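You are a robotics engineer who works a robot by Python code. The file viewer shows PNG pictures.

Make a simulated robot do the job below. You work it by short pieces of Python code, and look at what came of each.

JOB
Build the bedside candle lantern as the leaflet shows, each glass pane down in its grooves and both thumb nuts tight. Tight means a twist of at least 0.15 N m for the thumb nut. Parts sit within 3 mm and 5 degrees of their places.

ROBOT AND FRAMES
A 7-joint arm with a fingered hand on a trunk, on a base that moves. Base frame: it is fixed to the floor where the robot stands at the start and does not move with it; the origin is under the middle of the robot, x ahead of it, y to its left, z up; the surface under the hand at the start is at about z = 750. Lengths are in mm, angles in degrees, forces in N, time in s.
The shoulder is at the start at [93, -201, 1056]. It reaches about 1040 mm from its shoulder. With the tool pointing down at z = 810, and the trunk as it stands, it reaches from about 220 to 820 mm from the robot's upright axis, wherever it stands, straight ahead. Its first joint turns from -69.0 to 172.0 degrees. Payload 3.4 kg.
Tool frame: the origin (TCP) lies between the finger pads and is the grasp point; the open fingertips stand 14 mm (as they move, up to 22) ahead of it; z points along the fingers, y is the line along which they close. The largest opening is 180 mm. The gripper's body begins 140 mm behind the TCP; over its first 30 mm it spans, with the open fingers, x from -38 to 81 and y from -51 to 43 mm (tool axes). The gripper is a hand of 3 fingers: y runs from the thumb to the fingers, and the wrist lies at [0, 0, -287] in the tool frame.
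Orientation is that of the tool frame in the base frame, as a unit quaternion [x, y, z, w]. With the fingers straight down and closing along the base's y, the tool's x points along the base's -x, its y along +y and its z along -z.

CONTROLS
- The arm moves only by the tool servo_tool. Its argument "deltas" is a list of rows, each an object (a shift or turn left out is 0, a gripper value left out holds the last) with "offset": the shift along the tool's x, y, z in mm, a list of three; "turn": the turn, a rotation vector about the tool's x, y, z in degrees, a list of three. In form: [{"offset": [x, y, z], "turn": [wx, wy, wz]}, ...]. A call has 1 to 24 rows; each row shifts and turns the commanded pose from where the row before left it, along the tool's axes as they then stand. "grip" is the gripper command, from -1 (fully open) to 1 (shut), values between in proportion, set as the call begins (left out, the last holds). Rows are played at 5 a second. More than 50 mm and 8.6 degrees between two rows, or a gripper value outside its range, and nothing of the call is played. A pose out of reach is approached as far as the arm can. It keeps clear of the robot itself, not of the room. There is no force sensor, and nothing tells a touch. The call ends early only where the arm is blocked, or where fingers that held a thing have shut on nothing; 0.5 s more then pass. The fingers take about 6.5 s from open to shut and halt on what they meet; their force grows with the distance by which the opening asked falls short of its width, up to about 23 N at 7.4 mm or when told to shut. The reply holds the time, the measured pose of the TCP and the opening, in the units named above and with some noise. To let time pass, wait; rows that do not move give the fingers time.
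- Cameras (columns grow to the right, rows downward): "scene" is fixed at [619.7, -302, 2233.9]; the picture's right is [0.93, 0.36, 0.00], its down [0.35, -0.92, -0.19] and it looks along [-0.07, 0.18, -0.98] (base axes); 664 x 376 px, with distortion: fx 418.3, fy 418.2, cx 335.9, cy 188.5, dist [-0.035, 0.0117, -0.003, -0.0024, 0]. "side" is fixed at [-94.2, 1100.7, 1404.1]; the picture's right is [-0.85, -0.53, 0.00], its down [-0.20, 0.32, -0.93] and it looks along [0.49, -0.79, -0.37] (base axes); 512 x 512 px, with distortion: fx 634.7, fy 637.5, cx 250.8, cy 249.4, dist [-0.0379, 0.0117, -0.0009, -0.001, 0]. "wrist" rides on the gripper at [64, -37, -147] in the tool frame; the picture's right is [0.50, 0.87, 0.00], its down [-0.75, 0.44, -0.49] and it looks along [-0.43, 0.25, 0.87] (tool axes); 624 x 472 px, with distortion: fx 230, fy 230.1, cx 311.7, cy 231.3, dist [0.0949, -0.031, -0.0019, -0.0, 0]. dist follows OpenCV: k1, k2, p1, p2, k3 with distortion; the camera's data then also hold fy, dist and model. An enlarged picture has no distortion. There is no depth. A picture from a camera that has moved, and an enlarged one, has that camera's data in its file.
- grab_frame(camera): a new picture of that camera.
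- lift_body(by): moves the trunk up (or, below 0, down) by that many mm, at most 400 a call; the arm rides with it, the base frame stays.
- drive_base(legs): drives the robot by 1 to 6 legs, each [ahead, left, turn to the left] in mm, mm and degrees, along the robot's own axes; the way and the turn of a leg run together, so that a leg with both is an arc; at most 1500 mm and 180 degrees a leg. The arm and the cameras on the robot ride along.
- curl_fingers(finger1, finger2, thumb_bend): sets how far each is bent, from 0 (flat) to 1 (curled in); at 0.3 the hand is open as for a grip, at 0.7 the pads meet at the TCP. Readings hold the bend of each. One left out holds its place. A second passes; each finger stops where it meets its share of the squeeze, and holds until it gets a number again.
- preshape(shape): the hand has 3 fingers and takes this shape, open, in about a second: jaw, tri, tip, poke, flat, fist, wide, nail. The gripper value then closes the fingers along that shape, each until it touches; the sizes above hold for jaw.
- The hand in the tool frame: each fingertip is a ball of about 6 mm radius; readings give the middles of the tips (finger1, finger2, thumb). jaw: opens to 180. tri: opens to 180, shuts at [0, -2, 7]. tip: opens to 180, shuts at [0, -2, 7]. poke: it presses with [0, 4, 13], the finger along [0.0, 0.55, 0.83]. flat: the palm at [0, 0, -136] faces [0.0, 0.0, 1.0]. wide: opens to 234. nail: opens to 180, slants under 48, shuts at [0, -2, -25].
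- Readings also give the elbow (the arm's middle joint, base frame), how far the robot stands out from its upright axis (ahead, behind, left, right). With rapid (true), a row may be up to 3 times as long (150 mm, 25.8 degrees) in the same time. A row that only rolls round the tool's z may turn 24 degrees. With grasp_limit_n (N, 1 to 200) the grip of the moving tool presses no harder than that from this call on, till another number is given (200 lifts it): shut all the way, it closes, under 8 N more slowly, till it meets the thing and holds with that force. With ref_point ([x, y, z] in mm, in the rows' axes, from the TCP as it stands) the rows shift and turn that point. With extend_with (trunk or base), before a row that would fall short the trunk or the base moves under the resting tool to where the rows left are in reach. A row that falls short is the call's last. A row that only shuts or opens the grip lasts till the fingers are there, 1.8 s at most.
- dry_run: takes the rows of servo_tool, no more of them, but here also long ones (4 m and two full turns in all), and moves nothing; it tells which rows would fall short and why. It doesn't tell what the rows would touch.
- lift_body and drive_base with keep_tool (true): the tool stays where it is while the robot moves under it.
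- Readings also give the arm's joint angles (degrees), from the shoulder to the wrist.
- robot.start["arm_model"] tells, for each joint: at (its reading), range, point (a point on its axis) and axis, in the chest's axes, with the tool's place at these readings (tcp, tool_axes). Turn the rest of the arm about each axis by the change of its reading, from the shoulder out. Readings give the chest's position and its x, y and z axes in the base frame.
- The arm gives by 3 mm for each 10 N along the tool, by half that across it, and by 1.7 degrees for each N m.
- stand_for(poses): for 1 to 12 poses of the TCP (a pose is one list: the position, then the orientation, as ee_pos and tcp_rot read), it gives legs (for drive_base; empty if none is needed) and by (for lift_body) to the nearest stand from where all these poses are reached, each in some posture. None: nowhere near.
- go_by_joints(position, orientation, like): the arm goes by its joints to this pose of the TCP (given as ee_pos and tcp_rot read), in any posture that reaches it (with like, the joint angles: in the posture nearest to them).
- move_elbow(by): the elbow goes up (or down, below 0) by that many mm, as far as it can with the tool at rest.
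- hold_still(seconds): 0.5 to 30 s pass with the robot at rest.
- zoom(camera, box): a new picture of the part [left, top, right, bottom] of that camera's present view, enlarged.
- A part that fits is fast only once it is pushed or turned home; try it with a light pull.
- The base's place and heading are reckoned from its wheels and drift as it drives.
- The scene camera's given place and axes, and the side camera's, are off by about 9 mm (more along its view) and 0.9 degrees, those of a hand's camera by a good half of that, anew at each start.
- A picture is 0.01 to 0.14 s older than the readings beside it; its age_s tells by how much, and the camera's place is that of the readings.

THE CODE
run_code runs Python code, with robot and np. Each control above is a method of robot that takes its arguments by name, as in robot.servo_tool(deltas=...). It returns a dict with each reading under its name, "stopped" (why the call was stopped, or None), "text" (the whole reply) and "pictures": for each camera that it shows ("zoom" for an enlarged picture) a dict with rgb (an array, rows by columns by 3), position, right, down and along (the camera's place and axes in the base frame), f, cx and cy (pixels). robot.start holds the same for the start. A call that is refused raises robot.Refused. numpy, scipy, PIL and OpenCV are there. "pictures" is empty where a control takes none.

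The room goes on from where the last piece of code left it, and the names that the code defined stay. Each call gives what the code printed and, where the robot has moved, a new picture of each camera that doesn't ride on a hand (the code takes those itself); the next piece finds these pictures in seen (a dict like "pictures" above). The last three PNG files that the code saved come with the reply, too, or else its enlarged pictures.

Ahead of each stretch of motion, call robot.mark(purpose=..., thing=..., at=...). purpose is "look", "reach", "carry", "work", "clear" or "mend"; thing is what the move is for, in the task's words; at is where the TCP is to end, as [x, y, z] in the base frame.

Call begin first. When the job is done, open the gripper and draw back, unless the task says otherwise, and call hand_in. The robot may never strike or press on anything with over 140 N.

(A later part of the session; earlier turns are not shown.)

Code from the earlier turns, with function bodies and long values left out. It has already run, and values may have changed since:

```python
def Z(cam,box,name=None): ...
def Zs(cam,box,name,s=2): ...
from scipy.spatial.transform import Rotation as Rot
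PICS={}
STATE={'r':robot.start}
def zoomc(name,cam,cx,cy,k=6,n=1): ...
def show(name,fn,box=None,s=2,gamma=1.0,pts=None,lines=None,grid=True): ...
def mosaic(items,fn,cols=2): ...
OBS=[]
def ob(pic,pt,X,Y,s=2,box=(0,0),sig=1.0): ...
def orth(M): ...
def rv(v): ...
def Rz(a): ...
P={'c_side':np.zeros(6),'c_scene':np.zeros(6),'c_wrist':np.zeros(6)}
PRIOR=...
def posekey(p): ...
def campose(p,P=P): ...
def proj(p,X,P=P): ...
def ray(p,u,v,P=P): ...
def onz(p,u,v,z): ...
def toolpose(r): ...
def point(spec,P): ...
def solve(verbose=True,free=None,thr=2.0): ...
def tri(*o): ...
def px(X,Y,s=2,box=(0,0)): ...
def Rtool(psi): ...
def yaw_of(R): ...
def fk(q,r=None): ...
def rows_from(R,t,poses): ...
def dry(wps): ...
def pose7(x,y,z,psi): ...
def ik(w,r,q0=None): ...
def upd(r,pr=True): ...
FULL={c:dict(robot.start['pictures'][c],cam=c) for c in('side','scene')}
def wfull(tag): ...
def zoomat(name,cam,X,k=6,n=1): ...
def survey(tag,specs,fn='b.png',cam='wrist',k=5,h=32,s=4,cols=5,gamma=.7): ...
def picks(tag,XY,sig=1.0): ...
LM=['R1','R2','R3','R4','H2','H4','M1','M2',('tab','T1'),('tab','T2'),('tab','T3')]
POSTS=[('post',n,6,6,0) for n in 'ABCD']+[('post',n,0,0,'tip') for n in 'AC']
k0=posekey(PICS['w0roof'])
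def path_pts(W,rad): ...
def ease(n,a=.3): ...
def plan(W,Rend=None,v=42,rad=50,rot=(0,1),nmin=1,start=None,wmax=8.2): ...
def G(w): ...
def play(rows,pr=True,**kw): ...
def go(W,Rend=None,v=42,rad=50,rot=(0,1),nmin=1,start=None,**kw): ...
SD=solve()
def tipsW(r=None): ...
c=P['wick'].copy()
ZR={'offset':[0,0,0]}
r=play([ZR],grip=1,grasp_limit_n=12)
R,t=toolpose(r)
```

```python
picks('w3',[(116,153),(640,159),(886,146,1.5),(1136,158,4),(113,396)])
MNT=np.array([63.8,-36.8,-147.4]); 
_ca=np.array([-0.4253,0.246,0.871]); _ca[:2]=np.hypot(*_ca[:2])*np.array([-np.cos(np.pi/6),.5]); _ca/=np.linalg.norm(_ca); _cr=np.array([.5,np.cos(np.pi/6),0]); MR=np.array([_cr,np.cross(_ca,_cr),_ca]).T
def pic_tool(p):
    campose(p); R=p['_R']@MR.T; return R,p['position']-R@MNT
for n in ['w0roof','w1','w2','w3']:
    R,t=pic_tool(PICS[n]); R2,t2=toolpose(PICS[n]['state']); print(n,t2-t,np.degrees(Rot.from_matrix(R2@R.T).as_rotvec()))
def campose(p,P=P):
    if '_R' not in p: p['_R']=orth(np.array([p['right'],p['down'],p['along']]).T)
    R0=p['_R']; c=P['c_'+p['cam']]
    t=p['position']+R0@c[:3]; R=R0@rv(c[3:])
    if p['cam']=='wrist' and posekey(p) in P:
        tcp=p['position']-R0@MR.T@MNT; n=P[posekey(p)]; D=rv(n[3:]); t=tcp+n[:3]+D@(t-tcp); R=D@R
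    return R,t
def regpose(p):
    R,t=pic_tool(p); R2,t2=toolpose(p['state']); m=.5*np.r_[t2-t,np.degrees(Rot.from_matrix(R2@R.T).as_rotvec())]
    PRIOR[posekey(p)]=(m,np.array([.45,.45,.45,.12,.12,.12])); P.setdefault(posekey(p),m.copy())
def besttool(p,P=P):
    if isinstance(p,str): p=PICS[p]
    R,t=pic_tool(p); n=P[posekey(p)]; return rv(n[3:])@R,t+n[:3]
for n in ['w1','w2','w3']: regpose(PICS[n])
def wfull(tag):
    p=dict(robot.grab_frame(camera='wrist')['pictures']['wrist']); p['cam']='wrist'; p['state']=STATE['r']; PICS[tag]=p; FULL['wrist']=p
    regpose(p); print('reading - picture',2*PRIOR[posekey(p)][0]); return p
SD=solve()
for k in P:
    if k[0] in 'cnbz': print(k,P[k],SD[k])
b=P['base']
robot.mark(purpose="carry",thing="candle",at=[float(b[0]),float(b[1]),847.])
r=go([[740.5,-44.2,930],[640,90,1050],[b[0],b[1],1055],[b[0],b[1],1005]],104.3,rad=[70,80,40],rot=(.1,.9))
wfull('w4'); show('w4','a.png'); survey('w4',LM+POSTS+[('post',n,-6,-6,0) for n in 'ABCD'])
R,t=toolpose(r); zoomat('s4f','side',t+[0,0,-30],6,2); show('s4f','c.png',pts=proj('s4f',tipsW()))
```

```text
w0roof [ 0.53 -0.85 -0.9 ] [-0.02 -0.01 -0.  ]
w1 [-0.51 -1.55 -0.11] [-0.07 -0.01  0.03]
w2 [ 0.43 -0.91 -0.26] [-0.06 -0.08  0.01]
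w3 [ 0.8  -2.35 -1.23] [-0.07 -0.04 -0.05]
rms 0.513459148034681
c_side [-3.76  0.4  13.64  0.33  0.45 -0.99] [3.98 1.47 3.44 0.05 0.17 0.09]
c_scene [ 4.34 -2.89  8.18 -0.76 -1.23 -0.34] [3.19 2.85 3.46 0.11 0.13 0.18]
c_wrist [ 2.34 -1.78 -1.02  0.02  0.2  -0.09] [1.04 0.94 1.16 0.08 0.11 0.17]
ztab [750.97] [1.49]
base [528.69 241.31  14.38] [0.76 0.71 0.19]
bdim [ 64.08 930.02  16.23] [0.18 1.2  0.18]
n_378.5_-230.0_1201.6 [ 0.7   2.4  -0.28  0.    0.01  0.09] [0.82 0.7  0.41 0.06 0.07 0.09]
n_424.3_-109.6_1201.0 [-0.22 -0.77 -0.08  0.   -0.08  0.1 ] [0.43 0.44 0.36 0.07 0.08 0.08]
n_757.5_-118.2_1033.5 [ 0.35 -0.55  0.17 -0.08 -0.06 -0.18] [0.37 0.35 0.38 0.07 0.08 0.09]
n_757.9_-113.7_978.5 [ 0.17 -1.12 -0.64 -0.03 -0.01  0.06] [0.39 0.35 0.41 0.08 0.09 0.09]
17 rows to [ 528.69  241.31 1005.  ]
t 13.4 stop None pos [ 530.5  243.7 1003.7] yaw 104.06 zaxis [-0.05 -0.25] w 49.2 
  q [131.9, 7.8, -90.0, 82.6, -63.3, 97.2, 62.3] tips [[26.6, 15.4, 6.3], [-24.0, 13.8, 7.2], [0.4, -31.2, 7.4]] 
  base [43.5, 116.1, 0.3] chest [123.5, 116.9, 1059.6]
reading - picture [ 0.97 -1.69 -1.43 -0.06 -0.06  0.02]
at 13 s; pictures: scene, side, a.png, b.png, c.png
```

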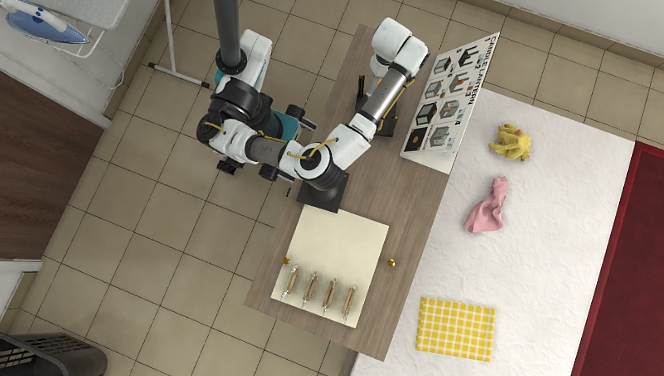

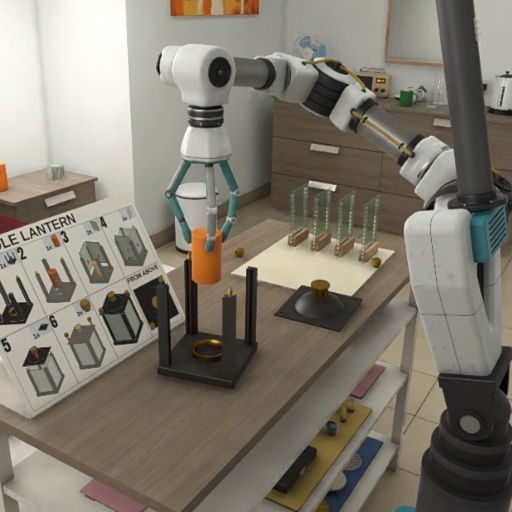

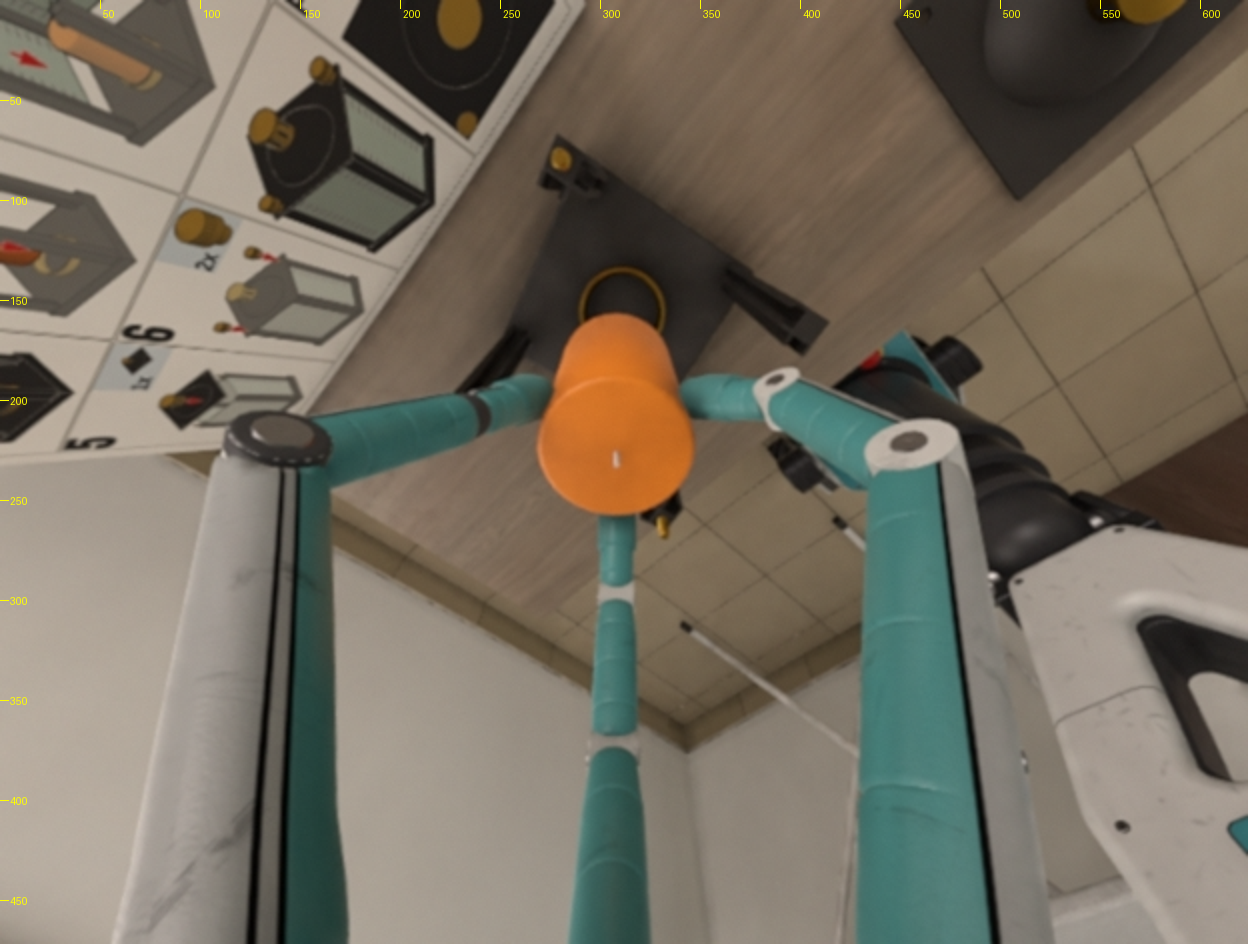

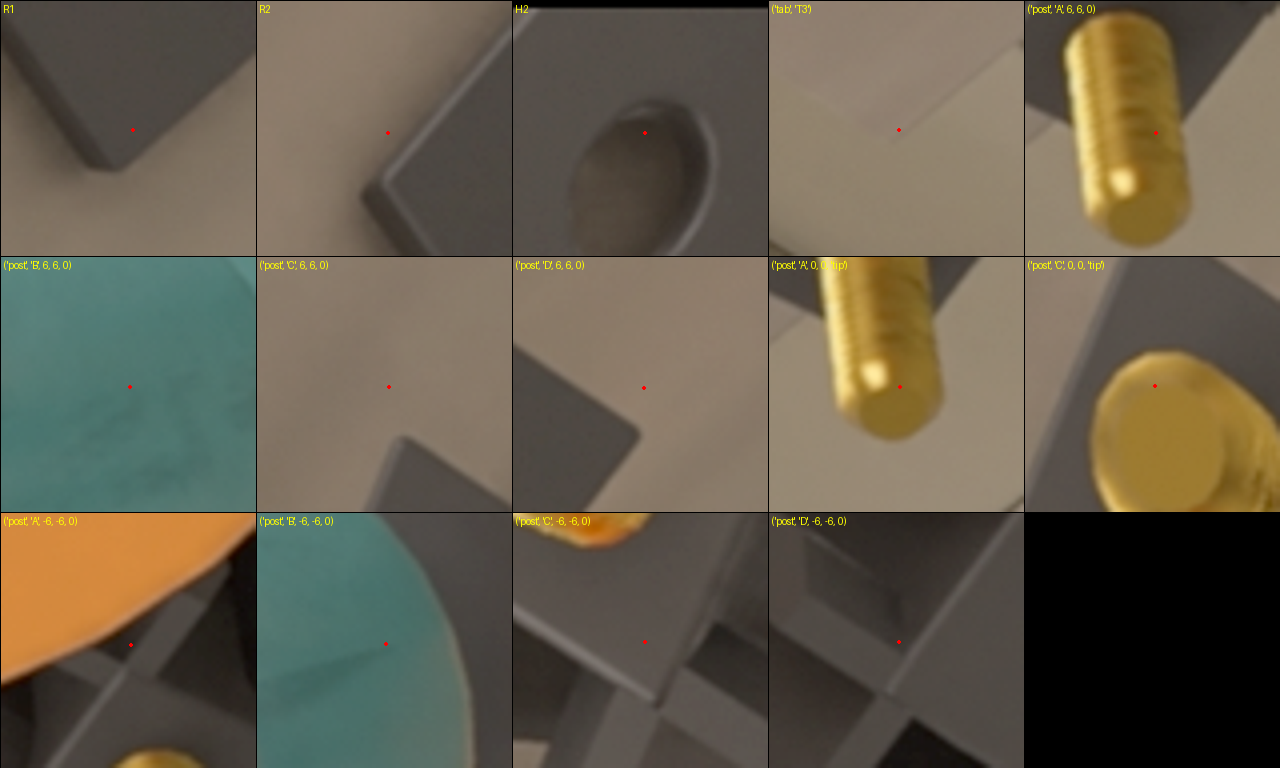

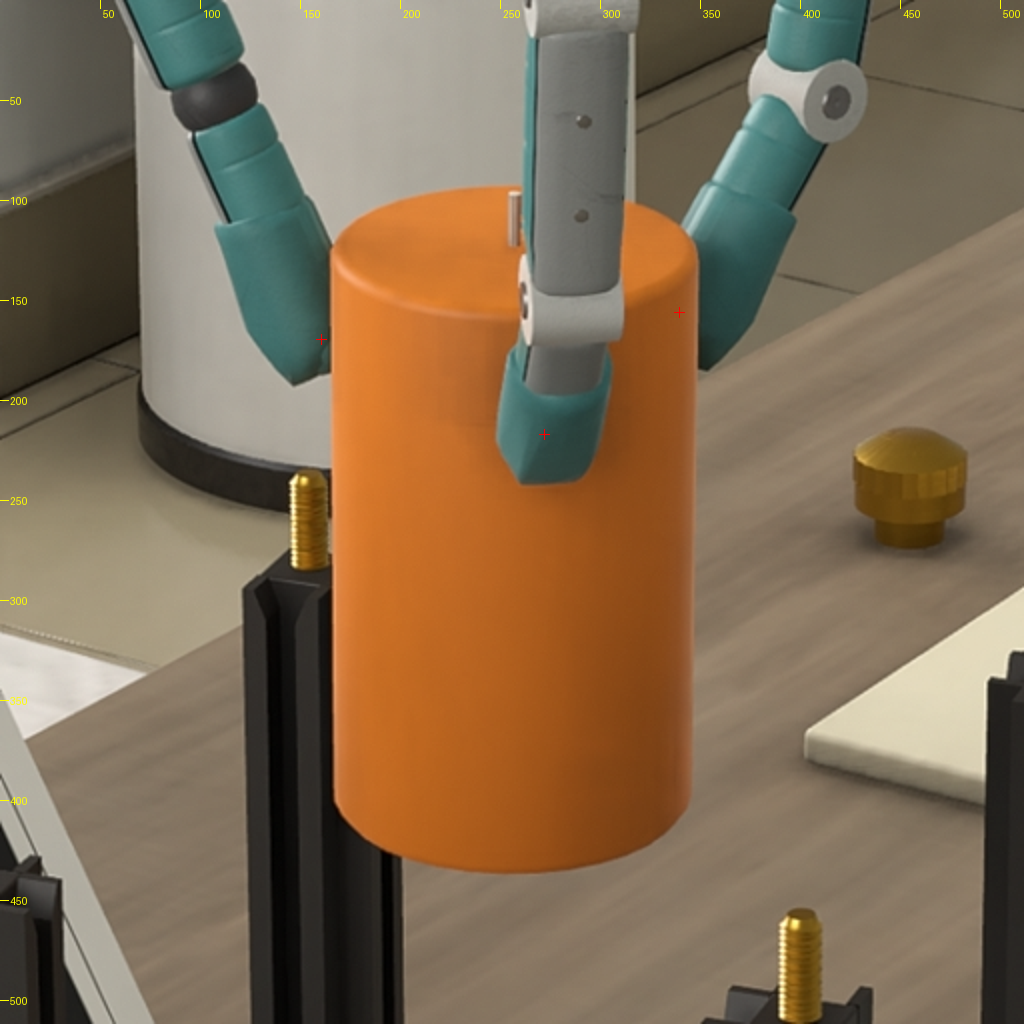

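```python
picks('w4',[(117,174),(382,183),(641,183,2),(888,141,2),(402,433),(643,434),(893,413),(1167,451),(127,670),(657,705),(886,691)])
for k in PRIOR:
    if k.startswith('n_') and k!=k0: PRIOR[k]=(PRIOR[k][0],np.array([.9,.9,.9,.15,.15,.15]))
def regpose(p):
    R,t=pic_tool(p); R2,t2=toolpose(p['state']); m=.5*np.r_[t2-t,np.degrees(Rot.from_matrix(R2@R.T).as_rotvec())]
    PRIOR[posekey(p)]=(m,np.array([.9,.9,.9,.15,.15,.15])); P.setdefault(posekey(p),m.copy())
SD=solve()
for k in P:
    if k[0] in 'cnbz': print(k,P[k],SD[k])
print(besttool('w4'))
zoomc('w4f','wrist',308,195,3.2,2)
def circ(c,r,ax=(0,0,1),n=60):
    ax=np.array(ax,float); ax/=np.linalg.norm(ax); u=np.cross(ax,[0,1,0]); u/=np.linalg.norm(u); v=np.cross(ax,u); a=np.linspace(0,2*np.pi,n+1)
    return np.array(c)+r*(np.outer(np.cos(a),u)+np.outer(np.sin(a),v))
R,t=besttool('w4'); b=P['base']
top=t+R@[0,0,-10]; bot=t+R@[0,0,79.5]
for n,f in(('w4f','a.png'),('s4f','b.png')):
    show(n,f,gamma=.7,lines=[(proj(n,circ(top,27)),(0,0,255)),(proj(n,circ(bot,27)),(0,0,255)),proj(n,circ([b[0],b[1],782],30)),proj(n,circ([b[0],b[1],782],33.2))])
```

```text
rms 0.6014179538943235
  out w4_13 ('post', 'C', 6, 6, 0) [318. 240.] [-0.17  3.32]
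  out w4_19 ('post', 'C', -6, -6, 0) [319. 246.] [-0.41 -2.25]
c_side [-3.25  0.07 14.35  0.32  0.46 -0.98] [3.14 1.48 3.48 0.04 0.14 0.08]
c_scene [ 3.57 -2.91  8.95 -0.74 -1.22 -0.34] [3.11 2.75 3.45 0.11 0.12 0.15]
c_wrist [ 2.87 -2.03 -1.16  0.01  0.22 -0.11] [0.99 0.96 1.12 0.07 0.1  0.14]
ztab [751.29] [1.51]
base [527.97 241.18  14.37] [0.89 0.85 0.15]
bdim [ 64.   930.36  16.19] [0.18 1.23 0.17]
n_378.5_-230.0_1201.6 [ 0.56  2.21 -0.26  0.01  0.01  0.06] [0.96 0.94 0.43 0.07 0.07 0.09]
n_424.3_-109.6_1201.0 [-0.32 -0.99 -0.   -0.01 -0.07  0.08] [0.77 0.82 0.49 0.08 0.09 0.09]
n_757.5_-118.2_1033.5 [-0.03 -0.11  0.52 -0.08 -0.09 -0.22] [0.6  0.61 0.55 0.08 0.08 0.09]
n_757.9_-113.7_978.5 [-0.3  -0.67 -0.55 -0.03 -0.01  0.02] [0.67 0.6  0.7  0.08 0.11 0.09]
n_581.0_192.9_1152.6 [ 1.37 -1.64 -0.54 -0.04 -0.    0.15] [0.83 0.82 0.51 0.09 0.1  0.09]
(array([[ 0.25, -0.97, -0.  ],
       [-0.97, -0.25, -0.  ],
       [ 0.  ,  0.  , -1.  ]]), array([ 530.91,  243.75, 1004.59]))
at 13 s; pictures: a.png, b.png
```

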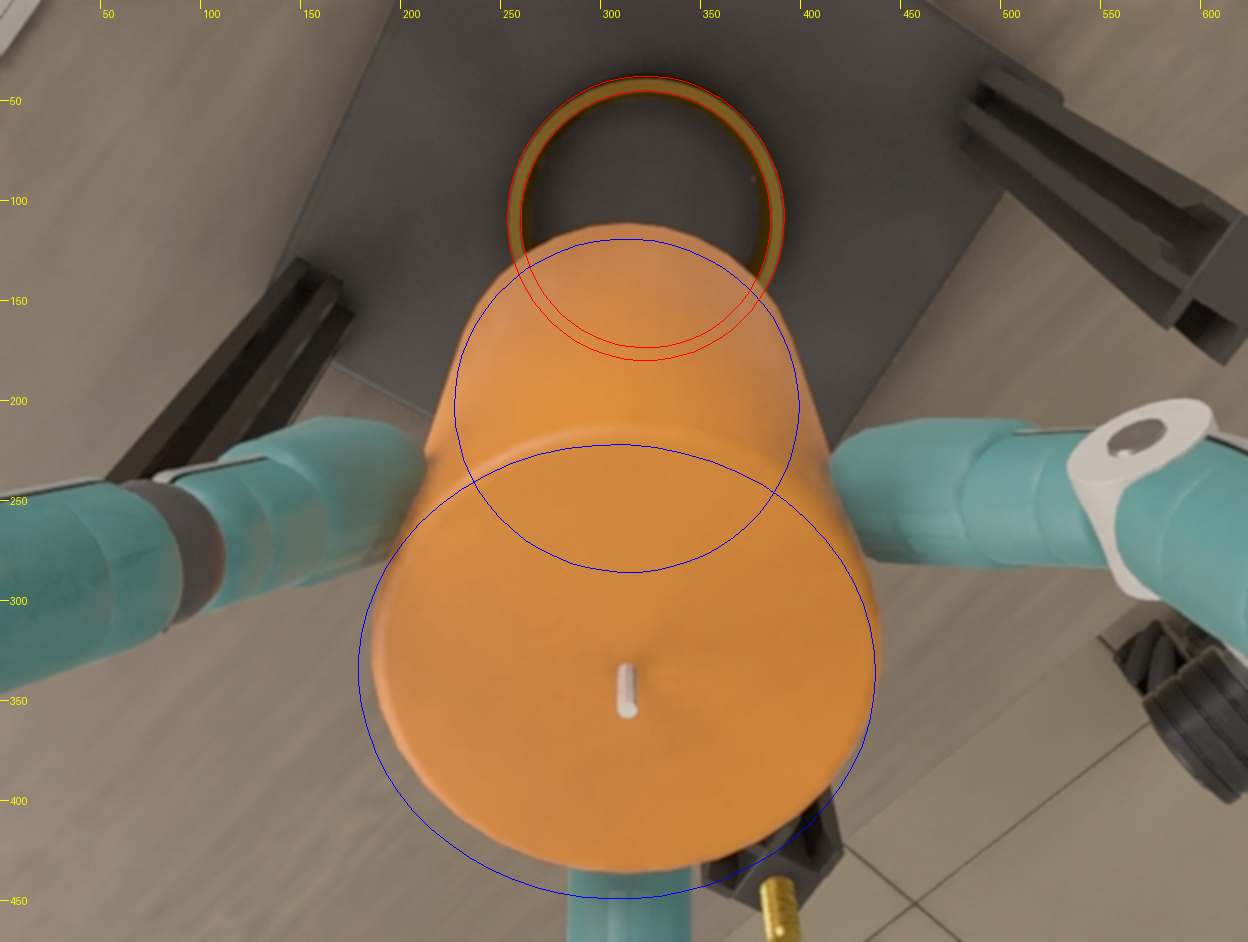

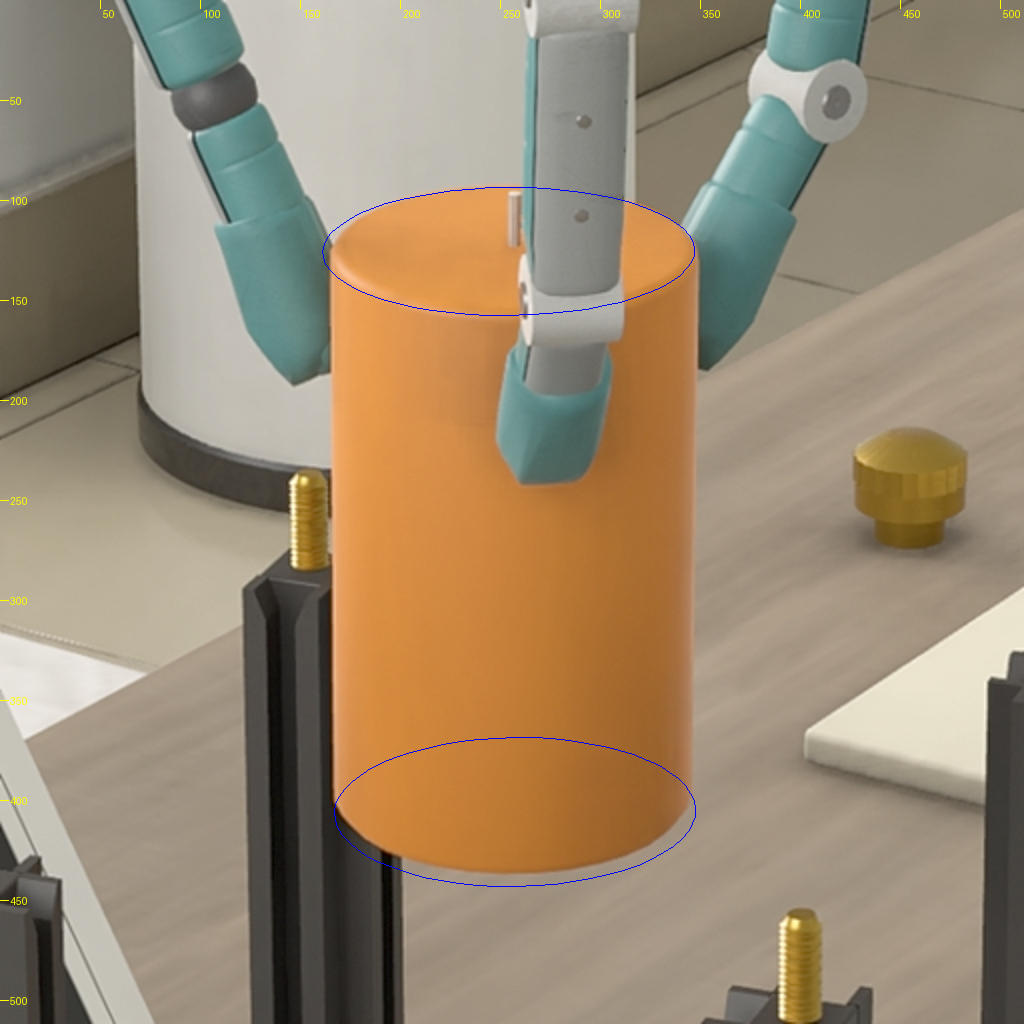

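```python
R,t=besttool('w4'); off=R@[2.2,-1.3,0]; tg=np.r_[b[:2]-off[:2],867]
robot.mark(purpose="carry",thing="candle",at=[float(tg[0]),float(tg[1]),846.])
r=go([[tg[0],tg[1],960],tg],104.4,v=28,start=(R,t))
wfull('w5'); zoomc('w5f','wrist',308,195,3.2,2); zoomat('s5f','side',[b[0],b[1],800],6,2)
R,t=besttool('w5'); print(t)
top=t+R@[1.9,-1.3,-10]; bot=t+R@[2.2,-1.3,79]
for n,f in(('w5f','a.png'),('s5f','c.png')):
    show(n,f,gamma=.7,lines=[(proj(n,circ(top,27)),(0,0,255)),(proj(n,circ(bot,27)),(0,0,255)),proj(n,circ([b[0],b[1],782],30)),proj(n,circ([b[0],b[1],782],33.2))])
survey('w5',LM+POSTS+[('post',n,-6,-6,0) for n in 'ABCD'])
```

```text
7 rows to [526.17 242.99 867.  ]
t 15.3 stop None pos [525.9 243.1 867.7] yaw 104.54 zaxis [0.32 0.04] w 49.2 
  q [123.2, 9.0, -97.4, 92.9, -72.0, 85.0, 67.4] tips [[26.6, 15.4, 6.3], [-22.9, 15.1, 7.2], [0.4, -31.2, 7.4]] 
  base [43.6, 116.2, 0.3] chest [123.8, 116.7, 1059.1]
reading - picture [ 0.02 -0.66 -0.64 -0.04 -0.17 -0.07]
[525.89 243.43 868.02]
at 15 s; pictures: scene, side, a.png, c.png, b.png
```

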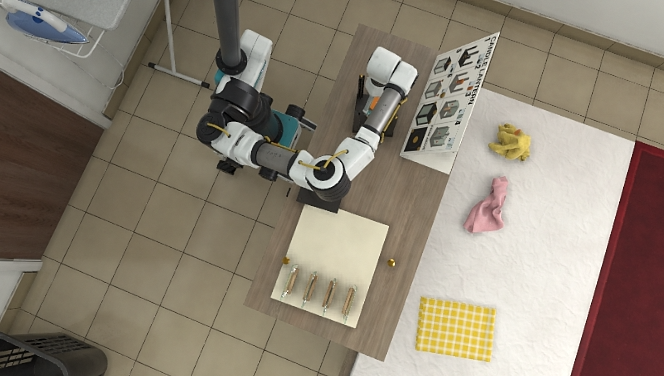

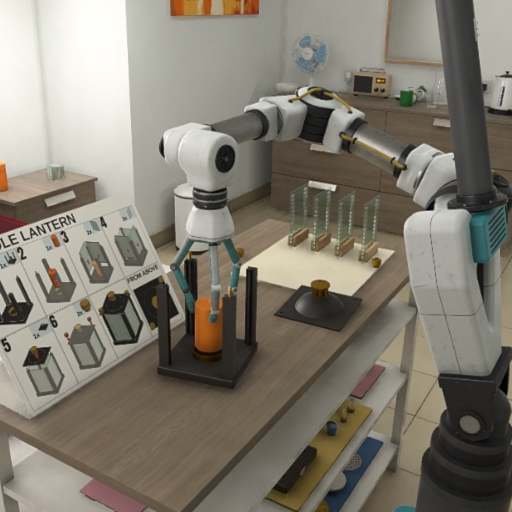

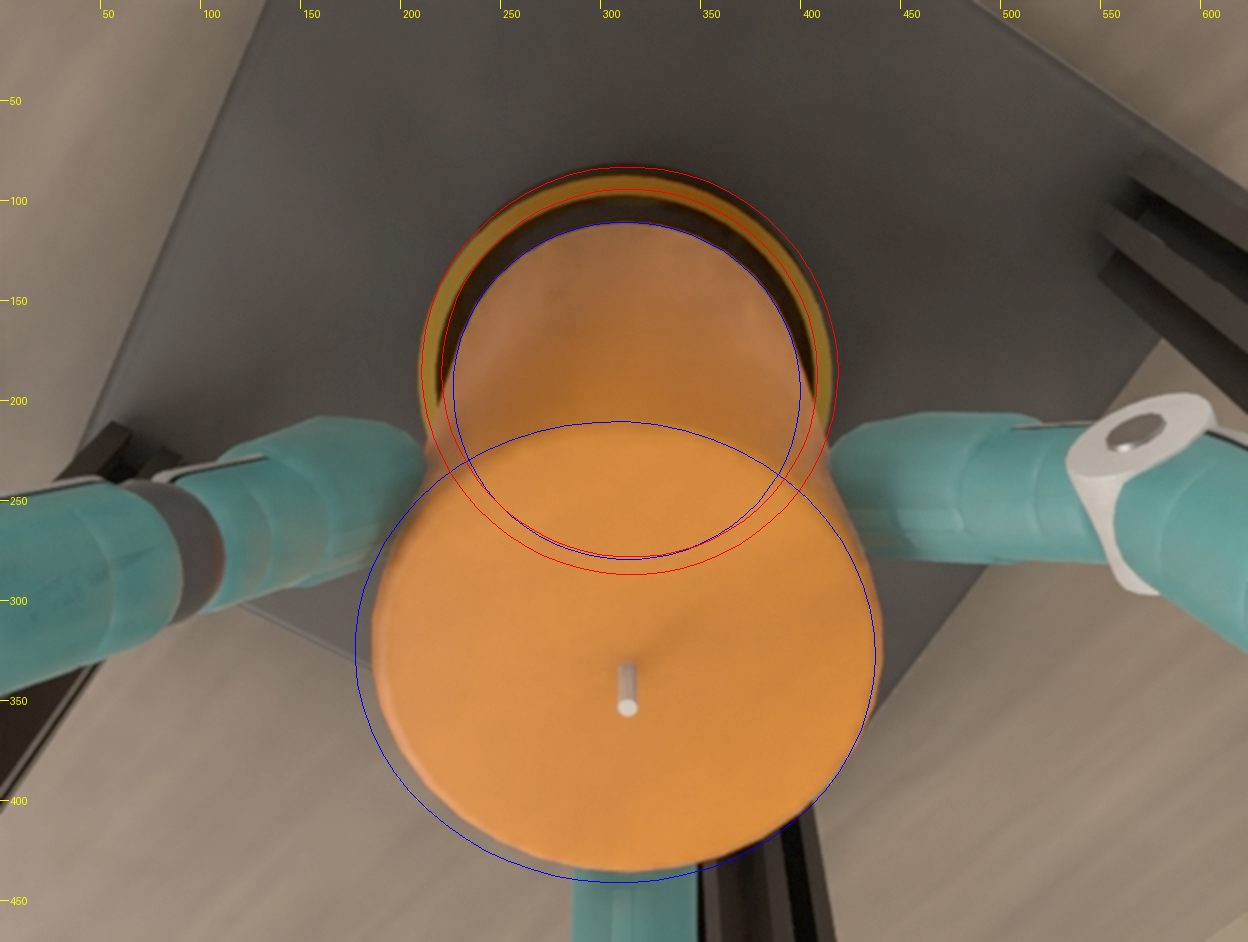

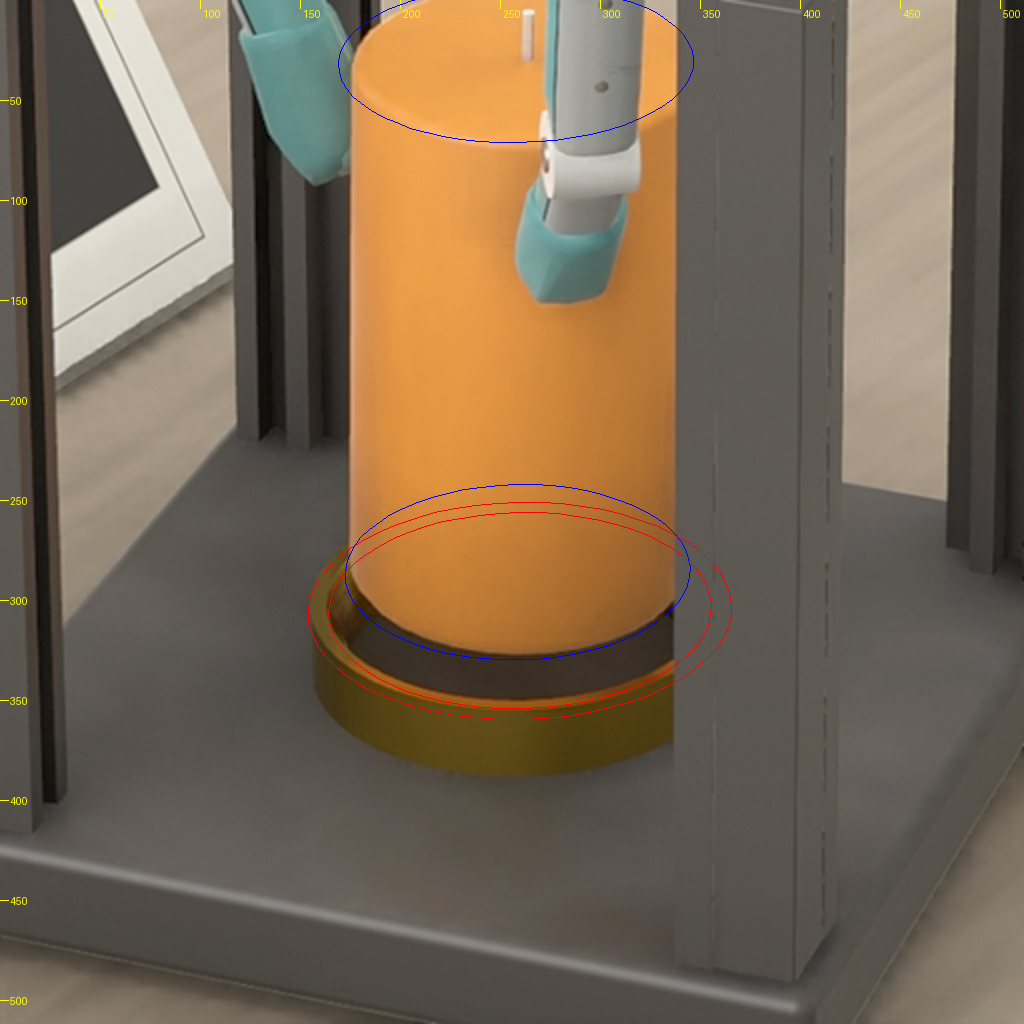

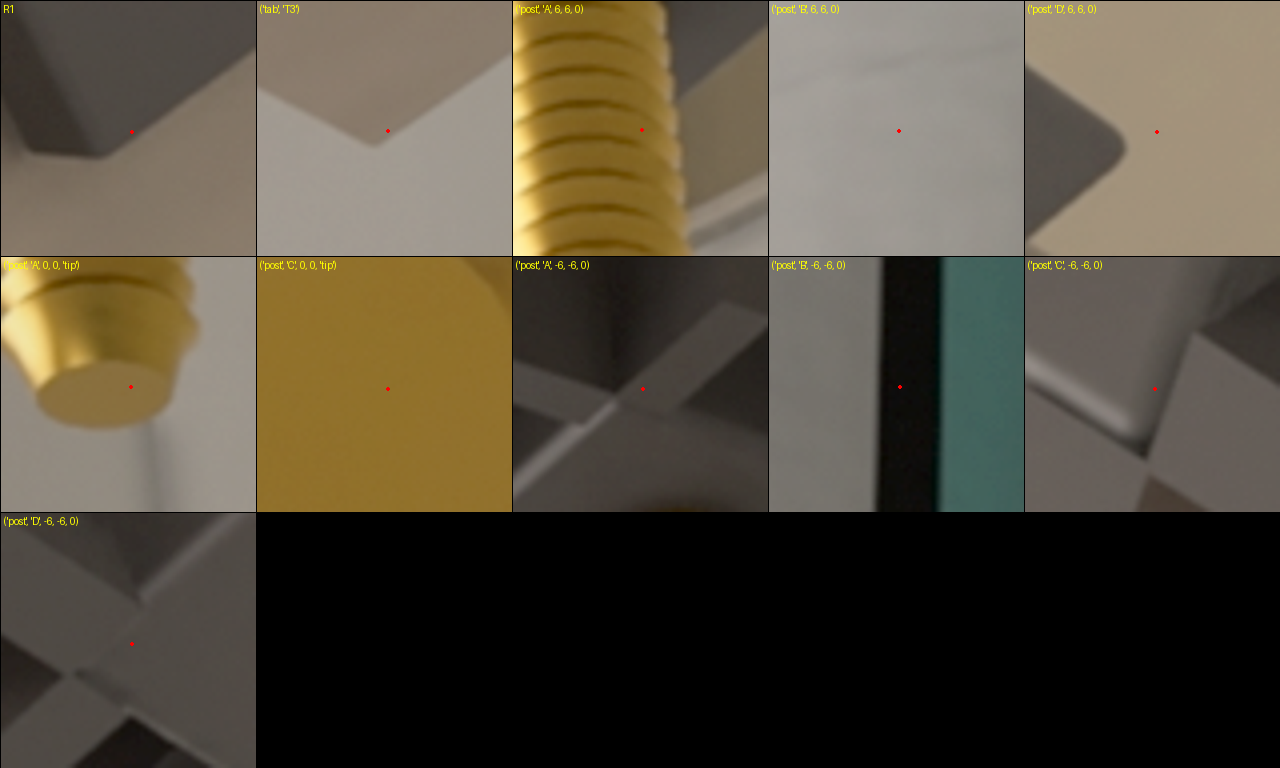

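```python
picks('w5',[(104,160),(375,148),(1138,146,2),(104,395,1.5),(617,397,1.5),(1148,463,3),(68,676,2)])
SD=solve()
for k in P:
    if k[0] in 'cbz' or k==posekey(PICS['w5']): print(k,P[k],SD[k])
R,t=besttool('w5'); print(t)
r=go([t+[0.4,0.7,-21.6]],R,v=8,start=(R,t))
zoomat('s6f','side',[b[0],b[1],800],6,2); show('s6f','a.png',gamma=.7)
robot.mark(purpose="clear",thing="candle",at=[float(t[0]),float(t[1]),990.])
r=play([ZR],grip=G(68))
zoomat('s7f','side',[b[0],b[1],860],3.5,2); show('s7f','b.png',gamma=.7)
PN={}
for nm,s1,t1,s2,t2 in [('p1',(784,289),(334,133),(923,187),(206,499)),('p2',(546,245),(548,212),(695,149),(423,579)),('p3',(318,207),(764,290),(474,112),(644,660)),('p4',(97,166),(986,370),(261,77),(864,741))]:
    a_,ea=tri(('sP',*px(*s1)),('tP',*px(*t1))); b_,eb=tri(('sP',*px(*s2)),('tP',*px(*t2))); PN[nm]=(a_,b_)
    print(nm,a_,ea,b_,eb,np.linalg.norm(a_-b_),np.degrees(np.arctan2(*(a_-b_)[[1,0]])),(a_+b_)/2)
```

```text
rms 0.7054810409339758
  out w4_13 ('post', 'C', 6, 6, 0) [318. 240.] [-0.13  3.33]
  out w4_14 ('post', 'D', 6, 6, 0) [318. 248.] [-2.   0.6]
  out w4_19 ('post', 'C', -6, -6, 0) [319. 246.] [-0.35 -2.11]
  out w5_14 ('post', 'D', 6, 6, 0) [310. 238.] [-9.08  3.35]
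c_side [-3.6   0.2  15.62  0.33  0.48 -0.99] [2.88 1.43 3.1  0.04 0.13 0.07]
c_scene [ 3.13 -2.64 10.14 -0.71 -1.21 -0.33] [3.02 2.68 3.2  0.1  0.12 0.14]
c_wrist [ 3.24 -1.9  -1.1   0.02  0.22 -0.1 ] [0.91 0.93 1.09 0.07 0.09 0.13]
ztab [751.82] [1.44]
base [527.73 241.23  14.35] [0.84 0.78 0.14]
bdim [ 63.92 930.52  16.17] [0.17 1.21 0.14]
n_577.2_191.1_1015.8 [ 0.26 -0.98 -0.01 -0.07 -0.18  0.01] [0.62 0.62 0.47 0.07 0.09 0.08]
[526.14 242.78 868.33]
4 rows to [526.54 243.48 846.73]
t 16.3 stop None pos [526.1 243.9 848.1] yaw 104.54 zaxis [0.32 0.04] w 49.6 
  q [121.8, 8.9, -98.3, 93.3, -73.4, 83.8, 67.6] tips [[26.6, 15.4, 6.3], [-24.0, 14.4, 6.9], [0.4, -31.2, 7.4]] 
  base [43.6, 116.2, 0.3] chest [123.3, 116.6, 1059.3]
t 17.5 stop None pos [525.5 241.1 845.7] yaw 104.54 zaxis [0.32 0.04] w 69.2 
  q [121.6, 8.9, -98.5, 93.5, -73.6, 83.6, 67.8] tips [[34.2, 21.0, 6.9], [-34.0, 20.0, 6.5], [0.7, -41.3, 6.9]] 
  base [43.5, 116.2, 0.3] chest [123.5, 116.7, 1059.1]
p1 [ 475.91 -360.23  916.42] [0.93 0.93] [ 481.26 -473.71  916.52] [0.2 0.2] 113.60578473574915 92.70064134753119 [ 478.58 -416.97  916.47]
p2 [ 545.21 -357.77  916.91] [1.14 1.14] [ 550.45 -470.79  916.64] [0.36 0.36] 113.14626762542028 92.6525928875392 [ 547.83 -414.28  916.78]
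p3 [ 614.17 -354.96  916.27] [1.17 1.17] [ 620.12 -467.77  916.79] [0.39 0.39] 112.9776551797621 93.02133283604364 [ 617.14 -411.37  916.53]
p4 [ 684.11 -352.16  916.79] [0.84 0.84] [ 689.27 -464.74  916.81] [0.8 0.8] 112.68964087181364 92.62506877230149 [ 686.69 -408.45  916.8 ]
at 18 s; pictures: scene, side, a.png, b.png
```

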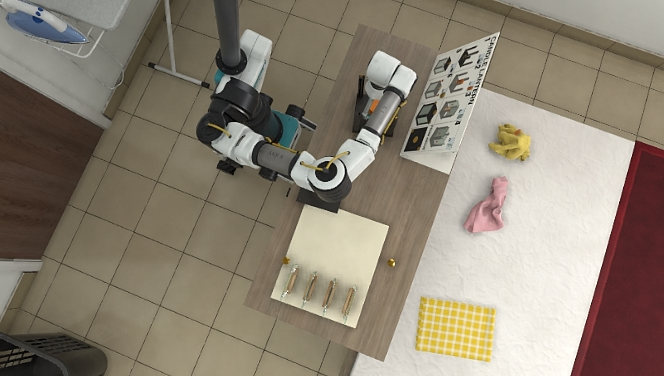

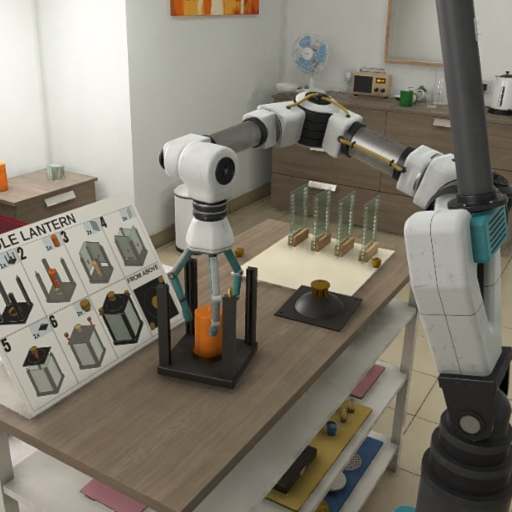

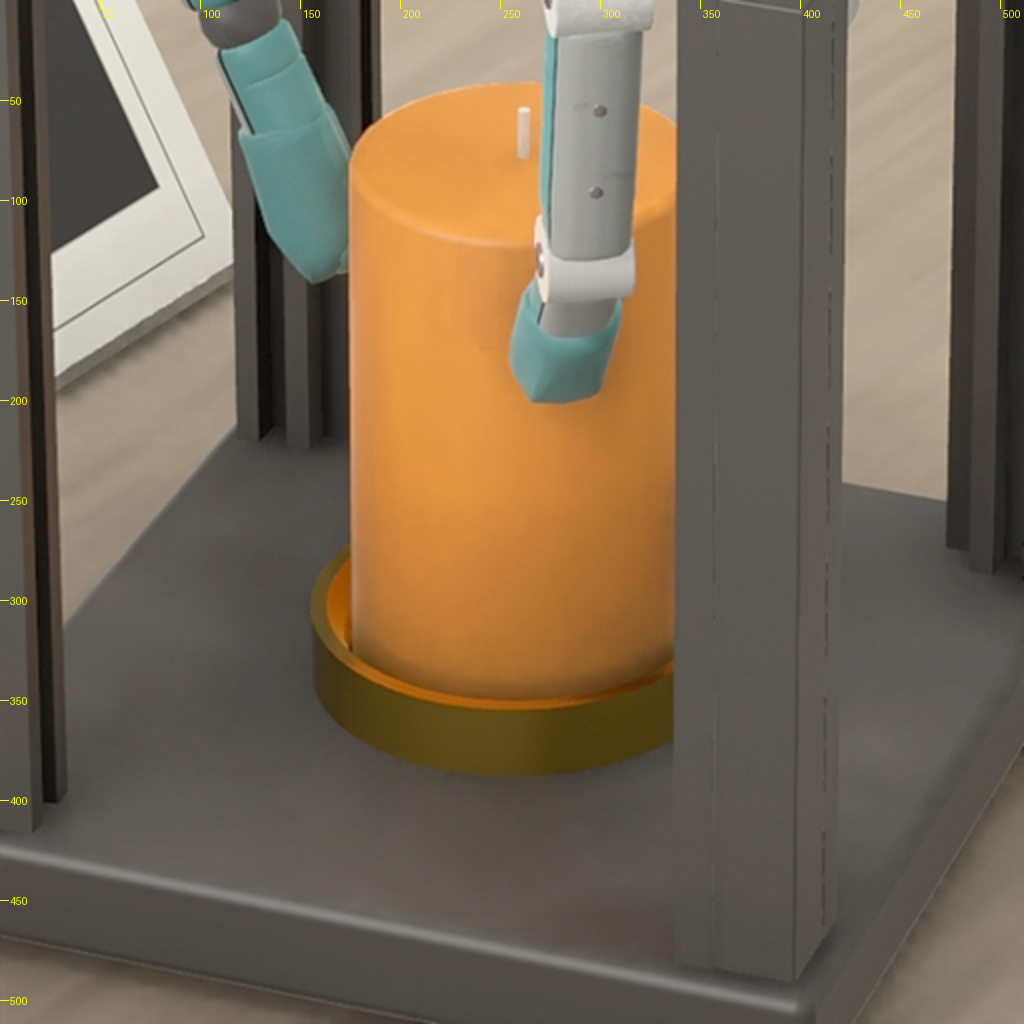

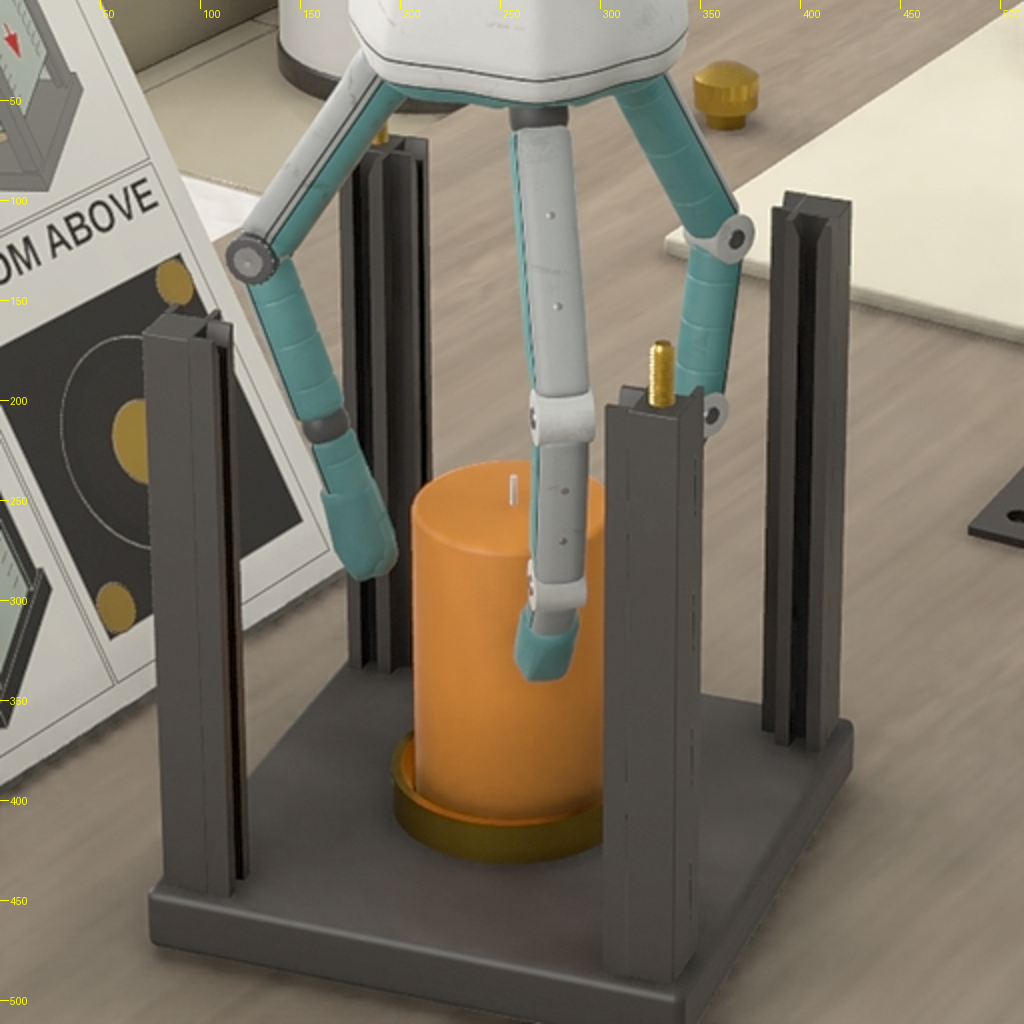

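```python
R,t=toolpose(STATE['r'])
r=go([t+[0,0,75]],R,v=30,pr=False)
a_,b_=PN['p1']; m=(a_+b_)/2; PSI=92.7
tg=m+Rtool(PSI)@[0,2.3,0]
robot.mark(purpose="reach",thing="glass pane 1",at=[float(tg[0]),float(tg[1]),901.5])
R,t=toolpose(STATE['r'])
r=go([[t[0],t[1],1005],[tg[0],tg[1]+20,990],[tg[0],tg[1],945]],PSI,v=46,rad=[45,45],rot=(.15,.9),grip=G(40))
wfull('w6'); show('w6','a.png'); survey('w6',LM)
zoomat('s6p','side',m,6,2); show('s6p','c.png',pts=proj('s6p',tipsW()))
```

```text
4 rows to [525.5 241.1 920.7]
23 rows to [ 476.29 -417.08  945.  ]
t 22.9 stop None pos [ 479.6 -326.3  991. ] yaw 93.57 zaxis [-0.25  0.24] w 40.0 
  q [170.1, 81.3, -127.9, 100.9, -75.9, 115.3, 16.0] tips [[23.2, 13.1, 6.7], [-21.4, 13.2, 6.9], [-0.5, -26.2, 7.6]] 
  base [43.5, 116.2, 0.3] chest [121.4, 111.6, 1059.8]
reading - picture [-0.66 -1.   -0.94  0.02  0.1  -0.06]
at 23 s; pictures: scene, side, a.png, b.png, c.png
```

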